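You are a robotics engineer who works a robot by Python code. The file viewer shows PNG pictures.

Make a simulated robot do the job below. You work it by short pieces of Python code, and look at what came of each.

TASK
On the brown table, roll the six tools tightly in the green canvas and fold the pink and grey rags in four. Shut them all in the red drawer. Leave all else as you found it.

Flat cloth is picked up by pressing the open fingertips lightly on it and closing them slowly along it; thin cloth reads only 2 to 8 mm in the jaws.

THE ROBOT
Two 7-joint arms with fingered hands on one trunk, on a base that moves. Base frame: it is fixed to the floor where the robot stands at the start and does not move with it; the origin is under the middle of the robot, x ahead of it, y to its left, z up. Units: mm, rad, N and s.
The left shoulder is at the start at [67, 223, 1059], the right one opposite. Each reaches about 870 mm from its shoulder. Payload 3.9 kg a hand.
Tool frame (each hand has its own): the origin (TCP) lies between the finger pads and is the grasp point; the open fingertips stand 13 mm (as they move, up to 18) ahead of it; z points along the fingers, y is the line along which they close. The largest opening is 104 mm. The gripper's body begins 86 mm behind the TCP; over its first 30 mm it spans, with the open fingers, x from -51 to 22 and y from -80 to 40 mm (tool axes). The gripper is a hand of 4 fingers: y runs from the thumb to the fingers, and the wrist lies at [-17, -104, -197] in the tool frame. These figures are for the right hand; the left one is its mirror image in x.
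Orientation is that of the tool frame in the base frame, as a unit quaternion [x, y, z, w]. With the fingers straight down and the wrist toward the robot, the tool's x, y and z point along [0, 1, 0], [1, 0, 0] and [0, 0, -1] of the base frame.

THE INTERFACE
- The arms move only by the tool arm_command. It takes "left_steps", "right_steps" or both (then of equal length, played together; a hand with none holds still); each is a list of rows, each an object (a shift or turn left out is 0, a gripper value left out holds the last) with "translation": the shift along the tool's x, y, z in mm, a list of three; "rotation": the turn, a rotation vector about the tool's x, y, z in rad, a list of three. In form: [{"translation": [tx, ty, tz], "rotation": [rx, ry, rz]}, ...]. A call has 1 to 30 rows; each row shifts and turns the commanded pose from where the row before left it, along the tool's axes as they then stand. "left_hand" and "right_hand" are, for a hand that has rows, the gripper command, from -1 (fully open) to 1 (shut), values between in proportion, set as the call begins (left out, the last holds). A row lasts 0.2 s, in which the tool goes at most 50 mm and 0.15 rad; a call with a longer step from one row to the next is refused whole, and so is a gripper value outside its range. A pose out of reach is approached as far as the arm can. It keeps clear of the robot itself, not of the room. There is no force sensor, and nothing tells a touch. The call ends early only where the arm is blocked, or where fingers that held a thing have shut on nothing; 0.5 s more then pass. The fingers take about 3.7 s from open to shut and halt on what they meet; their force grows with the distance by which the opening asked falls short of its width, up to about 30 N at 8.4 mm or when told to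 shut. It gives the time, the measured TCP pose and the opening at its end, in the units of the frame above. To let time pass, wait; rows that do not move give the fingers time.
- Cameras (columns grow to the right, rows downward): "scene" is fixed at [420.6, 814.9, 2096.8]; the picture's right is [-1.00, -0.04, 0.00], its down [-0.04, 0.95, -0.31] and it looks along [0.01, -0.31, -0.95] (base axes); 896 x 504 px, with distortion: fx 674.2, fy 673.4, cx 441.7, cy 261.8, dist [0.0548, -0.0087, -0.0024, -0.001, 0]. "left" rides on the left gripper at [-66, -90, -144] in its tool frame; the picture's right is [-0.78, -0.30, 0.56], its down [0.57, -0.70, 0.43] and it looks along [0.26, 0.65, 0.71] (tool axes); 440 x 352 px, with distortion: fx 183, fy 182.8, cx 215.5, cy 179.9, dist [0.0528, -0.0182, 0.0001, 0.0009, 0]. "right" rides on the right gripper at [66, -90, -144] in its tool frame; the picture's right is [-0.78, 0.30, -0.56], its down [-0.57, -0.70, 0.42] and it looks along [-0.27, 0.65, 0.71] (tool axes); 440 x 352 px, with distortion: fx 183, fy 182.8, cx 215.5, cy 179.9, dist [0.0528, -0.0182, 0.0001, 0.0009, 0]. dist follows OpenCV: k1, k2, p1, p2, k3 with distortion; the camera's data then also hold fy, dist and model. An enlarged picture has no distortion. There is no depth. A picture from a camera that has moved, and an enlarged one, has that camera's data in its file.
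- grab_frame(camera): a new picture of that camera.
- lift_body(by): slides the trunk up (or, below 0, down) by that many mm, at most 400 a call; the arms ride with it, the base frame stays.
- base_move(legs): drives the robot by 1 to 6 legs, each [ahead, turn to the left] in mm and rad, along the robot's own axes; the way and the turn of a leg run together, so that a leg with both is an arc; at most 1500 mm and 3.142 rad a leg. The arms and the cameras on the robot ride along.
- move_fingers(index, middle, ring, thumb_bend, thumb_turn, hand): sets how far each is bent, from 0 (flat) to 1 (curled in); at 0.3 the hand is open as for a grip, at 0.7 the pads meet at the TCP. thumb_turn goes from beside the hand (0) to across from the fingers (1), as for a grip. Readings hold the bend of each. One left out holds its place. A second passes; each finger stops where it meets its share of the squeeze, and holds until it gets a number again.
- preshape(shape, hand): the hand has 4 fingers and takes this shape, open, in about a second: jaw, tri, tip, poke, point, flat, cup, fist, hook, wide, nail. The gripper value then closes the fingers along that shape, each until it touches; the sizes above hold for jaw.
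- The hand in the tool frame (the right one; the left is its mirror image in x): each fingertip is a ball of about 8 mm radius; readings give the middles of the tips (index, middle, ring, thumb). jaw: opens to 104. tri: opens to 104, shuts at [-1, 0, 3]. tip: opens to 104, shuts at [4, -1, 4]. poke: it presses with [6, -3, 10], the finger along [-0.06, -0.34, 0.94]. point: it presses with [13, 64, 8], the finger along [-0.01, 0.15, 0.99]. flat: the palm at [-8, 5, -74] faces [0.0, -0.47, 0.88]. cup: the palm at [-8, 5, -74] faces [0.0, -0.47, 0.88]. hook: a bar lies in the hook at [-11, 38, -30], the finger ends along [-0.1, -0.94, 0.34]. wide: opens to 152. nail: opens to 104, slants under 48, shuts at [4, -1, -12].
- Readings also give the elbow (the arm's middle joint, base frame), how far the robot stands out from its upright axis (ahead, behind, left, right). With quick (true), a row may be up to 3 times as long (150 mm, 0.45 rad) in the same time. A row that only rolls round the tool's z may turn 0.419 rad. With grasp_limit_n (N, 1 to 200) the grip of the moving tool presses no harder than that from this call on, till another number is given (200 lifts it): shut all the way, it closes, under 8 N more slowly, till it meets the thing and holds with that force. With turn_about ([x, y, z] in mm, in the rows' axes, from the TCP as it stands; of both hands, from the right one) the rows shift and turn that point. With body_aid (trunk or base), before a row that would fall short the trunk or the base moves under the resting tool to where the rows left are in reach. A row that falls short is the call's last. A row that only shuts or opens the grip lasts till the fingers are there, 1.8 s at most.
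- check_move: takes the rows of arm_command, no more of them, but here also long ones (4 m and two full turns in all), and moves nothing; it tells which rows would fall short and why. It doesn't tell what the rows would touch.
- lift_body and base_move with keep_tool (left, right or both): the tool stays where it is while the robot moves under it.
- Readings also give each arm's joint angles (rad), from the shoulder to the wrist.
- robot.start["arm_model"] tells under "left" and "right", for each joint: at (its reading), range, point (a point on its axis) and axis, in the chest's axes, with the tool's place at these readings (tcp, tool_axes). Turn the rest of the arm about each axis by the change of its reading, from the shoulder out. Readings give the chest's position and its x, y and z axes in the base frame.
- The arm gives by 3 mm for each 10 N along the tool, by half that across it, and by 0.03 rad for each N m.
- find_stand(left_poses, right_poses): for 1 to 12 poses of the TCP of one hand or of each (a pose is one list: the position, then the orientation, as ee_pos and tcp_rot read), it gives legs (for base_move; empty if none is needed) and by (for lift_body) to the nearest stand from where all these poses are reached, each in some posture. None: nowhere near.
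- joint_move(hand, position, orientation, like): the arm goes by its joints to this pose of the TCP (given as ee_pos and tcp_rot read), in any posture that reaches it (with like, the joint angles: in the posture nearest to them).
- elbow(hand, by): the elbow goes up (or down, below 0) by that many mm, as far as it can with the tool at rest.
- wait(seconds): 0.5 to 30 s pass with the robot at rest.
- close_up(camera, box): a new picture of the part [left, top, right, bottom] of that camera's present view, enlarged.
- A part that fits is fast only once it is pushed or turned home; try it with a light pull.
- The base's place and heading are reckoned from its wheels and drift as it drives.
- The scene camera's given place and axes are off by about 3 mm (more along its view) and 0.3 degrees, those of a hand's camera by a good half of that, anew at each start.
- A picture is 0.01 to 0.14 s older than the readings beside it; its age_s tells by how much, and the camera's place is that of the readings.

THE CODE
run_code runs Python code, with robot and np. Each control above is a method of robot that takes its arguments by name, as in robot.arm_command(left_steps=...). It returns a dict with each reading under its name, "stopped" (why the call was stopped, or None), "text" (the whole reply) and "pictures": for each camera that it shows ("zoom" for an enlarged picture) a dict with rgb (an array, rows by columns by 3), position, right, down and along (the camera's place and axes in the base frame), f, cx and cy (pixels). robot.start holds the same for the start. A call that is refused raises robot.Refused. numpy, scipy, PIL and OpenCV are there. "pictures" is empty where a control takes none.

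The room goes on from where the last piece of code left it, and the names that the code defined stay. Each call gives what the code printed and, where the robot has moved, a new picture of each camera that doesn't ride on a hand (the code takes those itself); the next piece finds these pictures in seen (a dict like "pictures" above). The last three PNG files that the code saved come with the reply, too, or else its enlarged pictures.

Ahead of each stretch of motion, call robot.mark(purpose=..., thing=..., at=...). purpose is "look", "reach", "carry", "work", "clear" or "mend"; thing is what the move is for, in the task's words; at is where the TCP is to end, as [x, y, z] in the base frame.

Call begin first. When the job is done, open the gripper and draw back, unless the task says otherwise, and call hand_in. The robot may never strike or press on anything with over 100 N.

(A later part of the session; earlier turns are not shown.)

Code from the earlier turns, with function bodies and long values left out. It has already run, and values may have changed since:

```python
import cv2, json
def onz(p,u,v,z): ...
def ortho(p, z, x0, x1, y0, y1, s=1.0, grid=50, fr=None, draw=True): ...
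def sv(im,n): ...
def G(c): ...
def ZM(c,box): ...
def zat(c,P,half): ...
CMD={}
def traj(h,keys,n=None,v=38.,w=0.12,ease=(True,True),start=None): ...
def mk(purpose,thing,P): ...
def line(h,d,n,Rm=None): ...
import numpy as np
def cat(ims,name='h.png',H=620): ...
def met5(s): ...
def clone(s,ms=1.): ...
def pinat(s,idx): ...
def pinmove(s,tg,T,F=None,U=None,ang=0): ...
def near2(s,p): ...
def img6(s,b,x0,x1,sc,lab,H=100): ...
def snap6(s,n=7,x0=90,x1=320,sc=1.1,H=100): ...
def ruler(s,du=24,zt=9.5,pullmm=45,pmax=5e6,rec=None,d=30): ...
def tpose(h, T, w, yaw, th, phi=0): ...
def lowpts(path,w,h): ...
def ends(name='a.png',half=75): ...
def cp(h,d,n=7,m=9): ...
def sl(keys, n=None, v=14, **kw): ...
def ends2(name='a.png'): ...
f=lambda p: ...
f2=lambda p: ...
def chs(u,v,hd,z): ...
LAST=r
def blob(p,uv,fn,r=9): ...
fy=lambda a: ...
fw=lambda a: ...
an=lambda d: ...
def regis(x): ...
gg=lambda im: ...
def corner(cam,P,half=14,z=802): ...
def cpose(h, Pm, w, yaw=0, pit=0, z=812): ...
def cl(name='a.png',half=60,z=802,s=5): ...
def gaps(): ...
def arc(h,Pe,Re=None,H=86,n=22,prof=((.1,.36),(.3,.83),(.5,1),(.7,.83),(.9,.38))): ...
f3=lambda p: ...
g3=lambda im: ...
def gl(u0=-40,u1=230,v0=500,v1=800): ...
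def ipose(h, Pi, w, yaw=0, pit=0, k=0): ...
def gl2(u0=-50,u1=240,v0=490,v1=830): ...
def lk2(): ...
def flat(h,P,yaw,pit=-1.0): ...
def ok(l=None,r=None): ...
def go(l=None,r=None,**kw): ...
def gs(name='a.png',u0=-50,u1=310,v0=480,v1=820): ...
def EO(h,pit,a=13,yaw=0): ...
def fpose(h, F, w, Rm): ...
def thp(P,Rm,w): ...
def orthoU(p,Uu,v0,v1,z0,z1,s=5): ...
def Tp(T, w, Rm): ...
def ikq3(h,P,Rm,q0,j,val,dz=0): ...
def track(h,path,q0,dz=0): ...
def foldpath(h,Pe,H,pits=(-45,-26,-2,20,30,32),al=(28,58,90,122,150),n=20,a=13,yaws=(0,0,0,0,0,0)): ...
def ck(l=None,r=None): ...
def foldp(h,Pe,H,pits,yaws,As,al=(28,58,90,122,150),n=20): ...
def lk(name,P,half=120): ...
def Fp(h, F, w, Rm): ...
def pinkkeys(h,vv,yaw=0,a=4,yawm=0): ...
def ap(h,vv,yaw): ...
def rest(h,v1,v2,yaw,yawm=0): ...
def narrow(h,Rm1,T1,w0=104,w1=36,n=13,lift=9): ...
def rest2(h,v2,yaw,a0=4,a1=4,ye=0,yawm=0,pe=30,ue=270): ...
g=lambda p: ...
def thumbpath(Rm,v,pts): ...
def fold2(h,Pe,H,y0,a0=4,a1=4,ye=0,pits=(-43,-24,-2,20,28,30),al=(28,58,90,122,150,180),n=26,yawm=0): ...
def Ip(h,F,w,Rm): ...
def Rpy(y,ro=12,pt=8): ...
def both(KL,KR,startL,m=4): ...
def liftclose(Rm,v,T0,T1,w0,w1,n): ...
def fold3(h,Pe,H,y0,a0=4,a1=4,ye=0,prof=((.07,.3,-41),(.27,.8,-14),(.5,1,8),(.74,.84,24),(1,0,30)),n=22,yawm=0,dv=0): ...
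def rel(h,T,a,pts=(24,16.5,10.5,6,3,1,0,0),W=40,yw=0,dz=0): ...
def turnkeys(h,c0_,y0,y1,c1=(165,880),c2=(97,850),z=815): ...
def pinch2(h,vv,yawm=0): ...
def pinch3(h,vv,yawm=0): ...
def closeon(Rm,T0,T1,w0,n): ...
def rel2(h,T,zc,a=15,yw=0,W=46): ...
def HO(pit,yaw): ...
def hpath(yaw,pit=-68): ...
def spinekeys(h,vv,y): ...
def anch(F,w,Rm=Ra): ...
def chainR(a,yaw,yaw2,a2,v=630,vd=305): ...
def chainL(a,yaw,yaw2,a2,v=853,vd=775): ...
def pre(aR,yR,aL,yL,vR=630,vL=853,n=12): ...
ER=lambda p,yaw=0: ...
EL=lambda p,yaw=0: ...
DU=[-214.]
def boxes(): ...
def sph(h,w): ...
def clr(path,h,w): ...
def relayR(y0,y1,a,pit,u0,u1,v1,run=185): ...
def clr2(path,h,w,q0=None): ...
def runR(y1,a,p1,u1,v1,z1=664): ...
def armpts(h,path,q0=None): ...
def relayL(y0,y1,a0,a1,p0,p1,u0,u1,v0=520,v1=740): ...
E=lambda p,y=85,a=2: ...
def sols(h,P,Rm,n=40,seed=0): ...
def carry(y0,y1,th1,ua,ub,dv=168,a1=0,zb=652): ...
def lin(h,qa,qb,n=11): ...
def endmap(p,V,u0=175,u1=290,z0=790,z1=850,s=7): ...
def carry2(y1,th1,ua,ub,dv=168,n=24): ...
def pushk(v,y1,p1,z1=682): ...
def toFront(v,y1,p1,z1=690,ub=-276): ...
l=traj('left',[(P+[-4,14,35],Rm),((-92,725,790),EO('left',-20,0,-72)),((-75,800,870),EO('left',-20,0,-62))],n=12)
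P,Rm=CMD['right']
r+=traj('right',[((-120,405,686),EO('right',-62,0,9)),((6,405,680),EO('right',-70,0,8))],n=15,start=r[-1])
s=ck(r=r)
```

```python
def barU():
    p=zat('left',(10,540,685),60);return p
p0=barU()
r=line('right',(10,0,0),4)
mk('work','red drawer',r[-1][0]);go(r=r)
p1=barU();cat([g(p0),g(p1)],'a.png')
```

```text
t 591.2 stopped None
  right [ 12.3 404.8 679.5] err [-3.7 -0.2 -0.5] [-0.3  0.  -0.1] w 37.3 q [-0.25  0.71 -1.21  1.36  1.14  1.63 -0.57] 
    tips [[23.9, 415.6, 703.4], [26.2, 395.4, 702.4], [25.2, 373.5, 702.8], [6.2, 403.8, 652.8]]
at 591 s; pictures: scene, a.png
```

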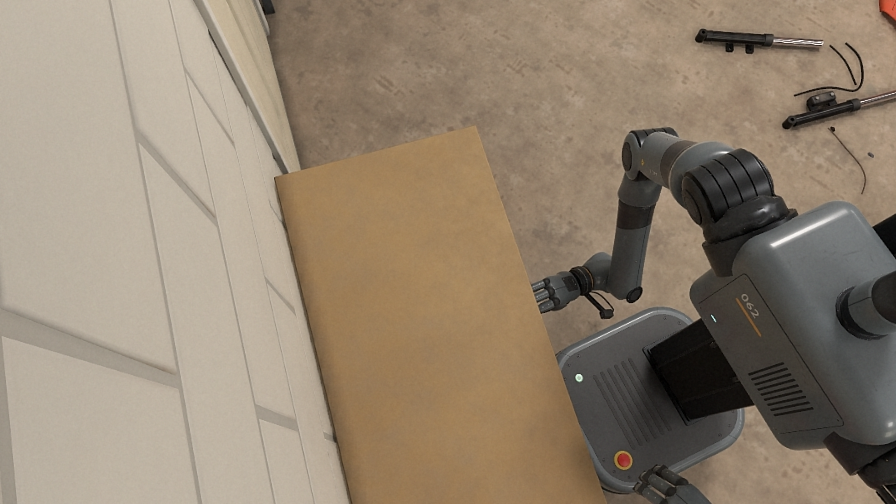

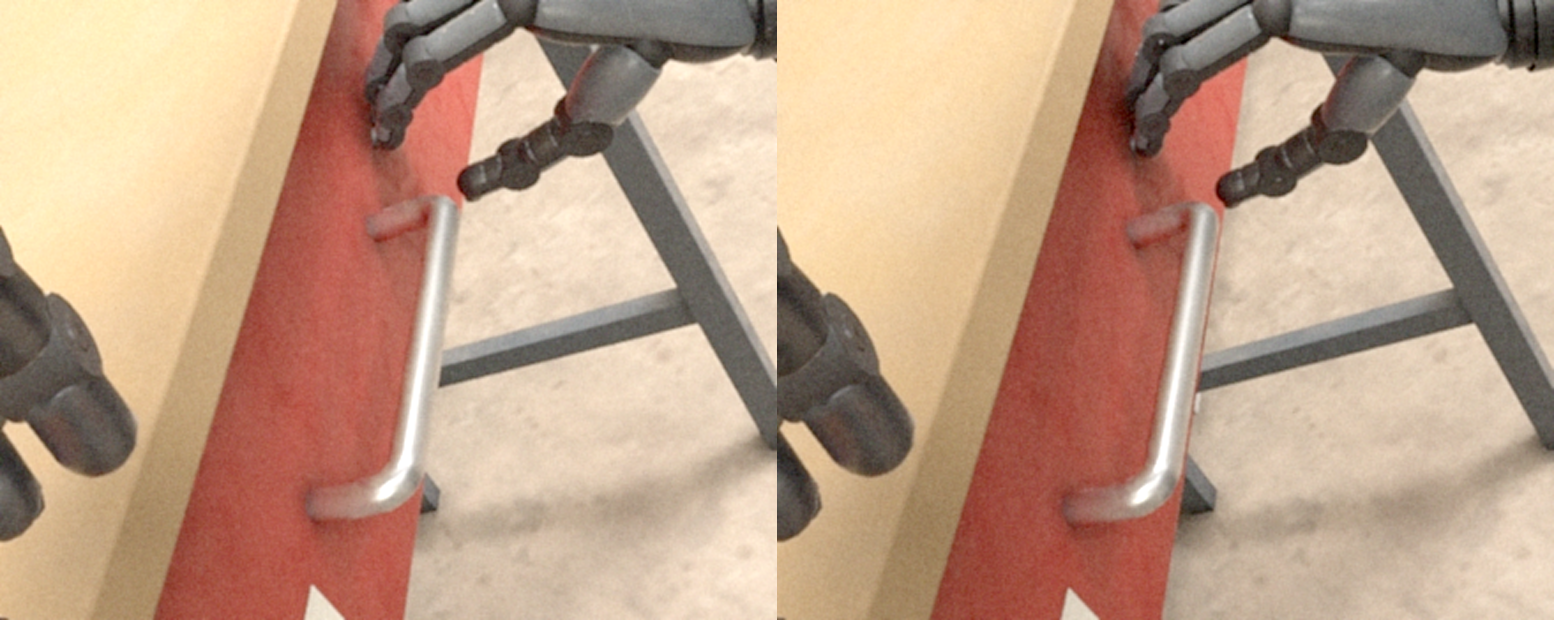

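```python
r=line('right',(4,0,0),2)
mk('work','red drawer',r[-1][0]);go(r=r)
p2=barU()
def shift(pa,pb,box):
    a_=cv2.cvtColor(np.asarray(pa['rgb']).astype(np.uint8),cv2.COLOR_RGB2GRAY).astype(np.float32);b__=cv2.cvtColor(np.asarray(pb['rgb']).astype(np.uint8),cv2.COLOR_RGB2GRAY).astype(np.float32)
    x0,y0,x1,y1=box;m=cv2.matchTemplate(b__[y0-20:y1+20,x0-25:x1+25],a_[y0:y1,x0:x1],cv2.TM_CCOEFF_NORMED);_,v,_,loc=cv2.minMaxLoc(m);return loc[0]-25,loc[1]-20,round(v,2)
print(shift(p0,p1,(170,265,235,300)),shift(p1,p2,(158,268,223,303)))
cat([g(p1),g(p2)],'a.png')
```

```text
t 591.9 stopped None
  right [ 13.  404.9 679.9] err [-7.  -0.1 -0.1] [-0.3 -0.1 -0.2] w 37.6 q [-0.25  0.71 -1.21  1.35  1.14  1.63 -0.57] 
    tips [[24.6, 415.7, 703.8], [26.9, 396.2, 702.9], [25.8, 373.7, 703.3], [7.0, 404.0, 653.2]]
(-12, 2, 0.99) (0, 0, 0.99)
at 592 s; pictures: scene, a.png
```

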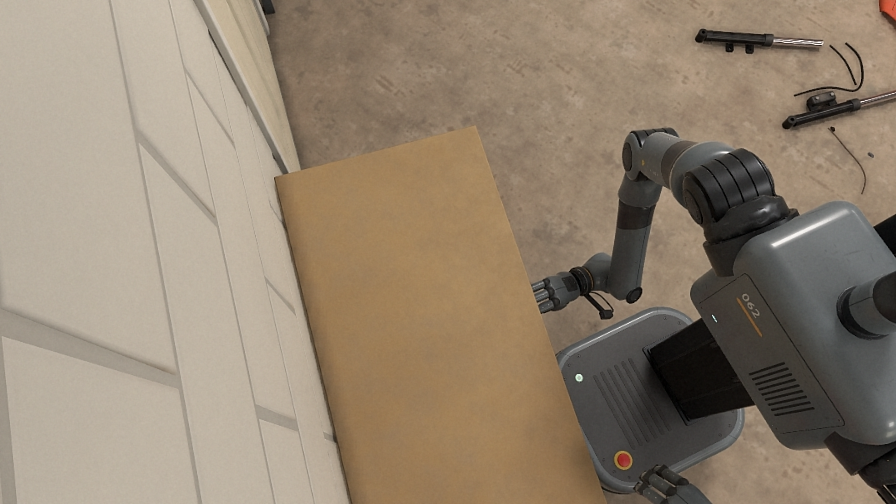

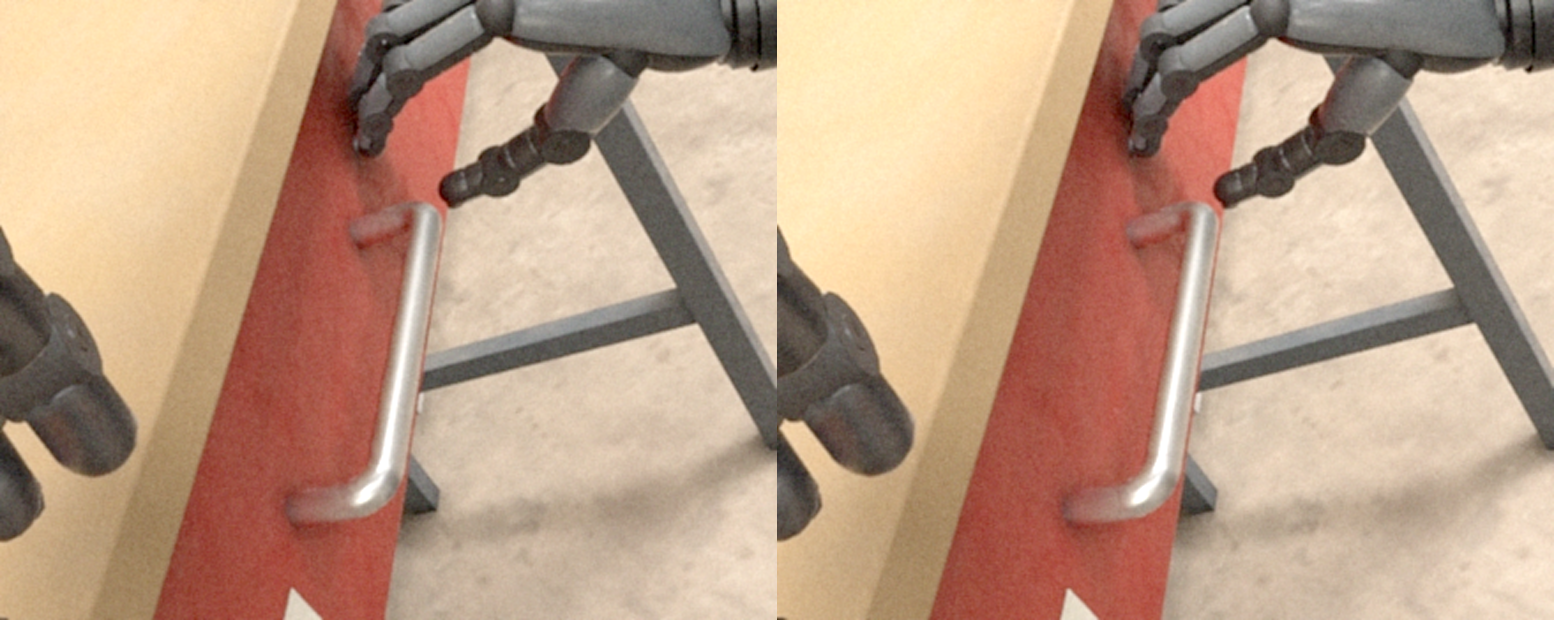

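```python
P,Rm=CMD['right']
r=traj('right',[(P+[-60,-4,0],Rm),((-135,380,715),EO('right',-58,0,10))],n=11)
l=[CMD['left']]*11
print(ck(l,r))
mk('clear','red drawer',r[-1][0]);go(l,r,lw=104,rw=104,grasp_limit_n=200)
p3=barU();print(shift(p2,p3,(158,268,223,303)))
X=onz(p2,(1198-777)*351/620,403*351/620,0);print(X.round())
pz=zat('left',X,20);ha=G('right')
cat([g(pz),f(ha)],'a.png')
```

```text
OK
t 594.5 stopped None
  left [-75.1 800.9 869.9] err [-0.1  0.9 -0.1] [ 0.1  0.1 -0. ] w 103.0 q [-0.48  1.68 -0.61  2.46 -0.18  0.18  0.76] 
    tips [[-60.4, 746.3, 886.6], [-38.1, 754.9, 885.9], [-18.2, 767.8, 889.6], [-101.7, 850.0, 849.1]]
  right [-137.   380.2  714.2] err [-2.   0.2 -0.8] [-0.1 -0.   0. ] w 96.0 q [-0.53  0.96 -1.31  1.68  1.08  1.66 -0.68] 
    tips [[-106.0, 397.6, 760.3], [-100.5, 375.9, 763.1], [-100.4, 350.8, 765.0], [-166.7, 374.6, 662.2]]
(0, 0, 0.99)
[436. -95.  -0.]
at 595 s; pictures: scene, a.png
```

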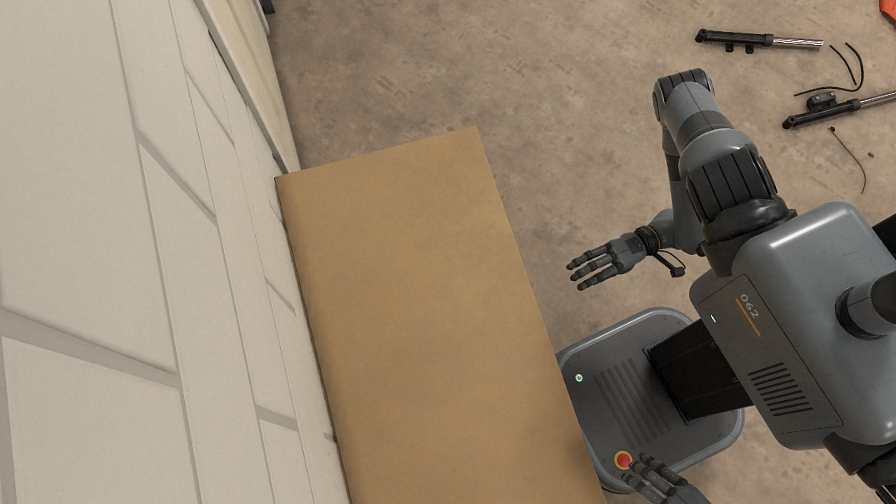

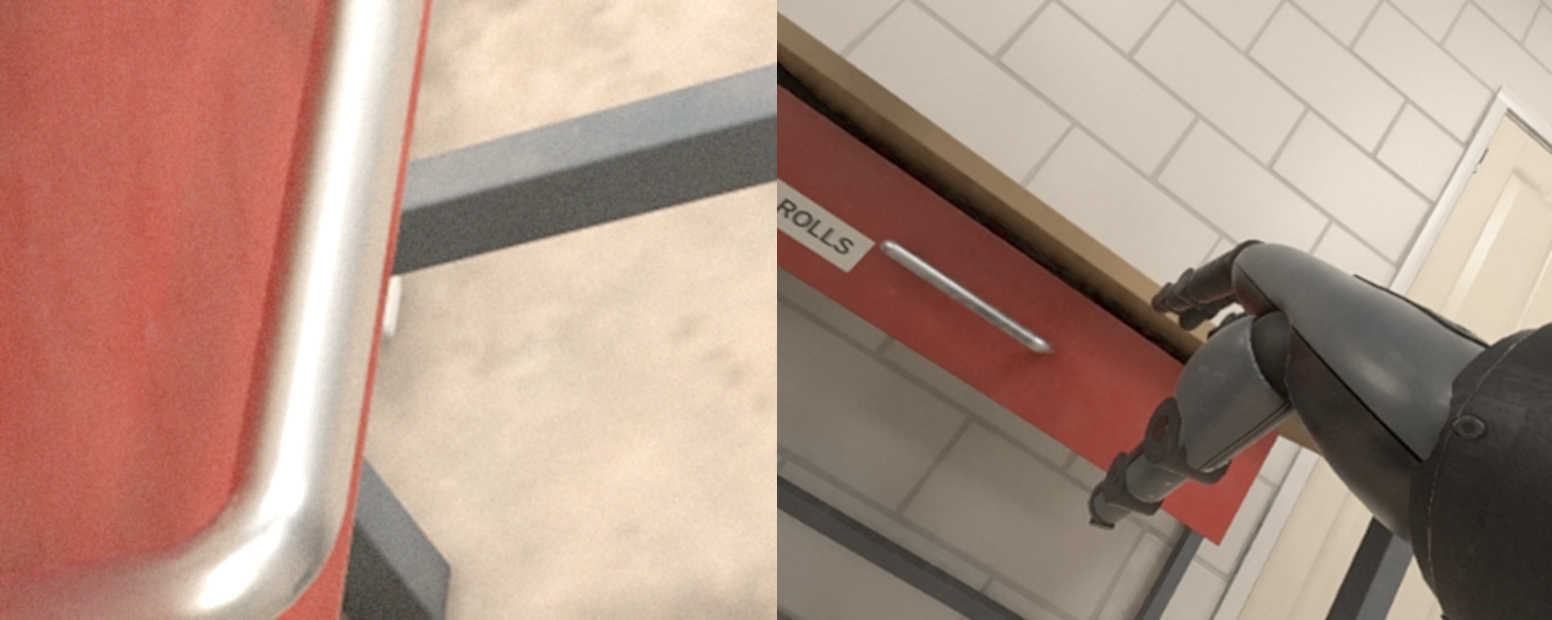

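```python
a0=np.asarray(robot.start['pictures']['scene']['rgb']).astype(np.uint8);a1=np.asarray(G('scene')['rgb']).astype(np.uint8)
sv(np.hstack([a0,a1]),'a.png');cat([f(G('left'))],'b.png')
print(LAST['left_gripper_width'], LAST['right_gripper_width'])
```

```text
103.0 96.0
at 598 s; pictures: a.png, b.png
```

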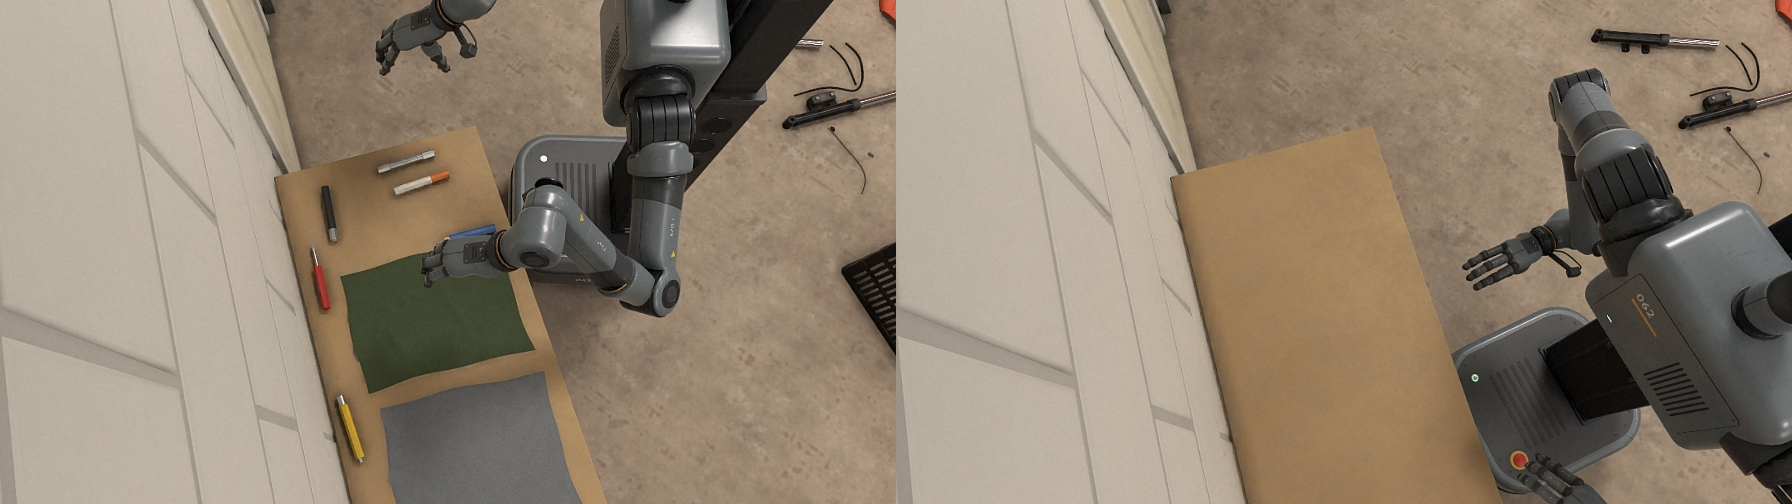

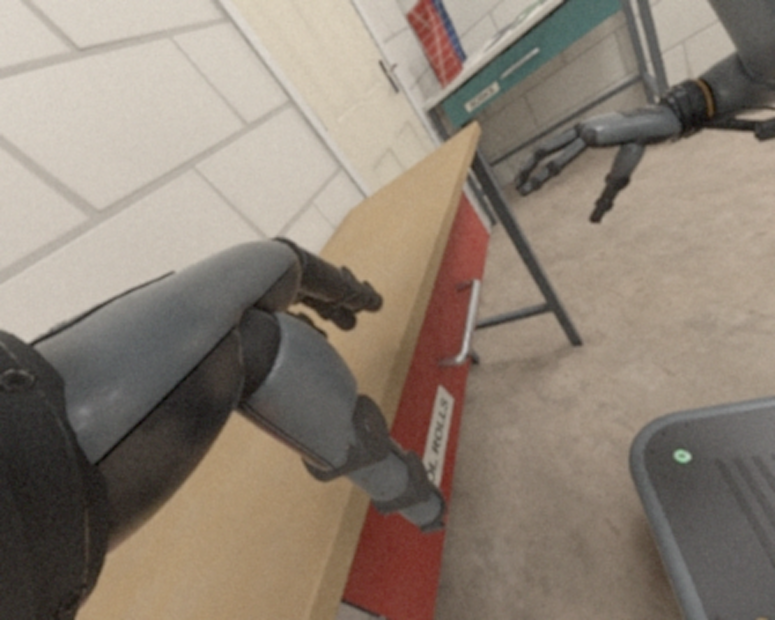

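Request:
hand_in()

```text
Handed in.
```

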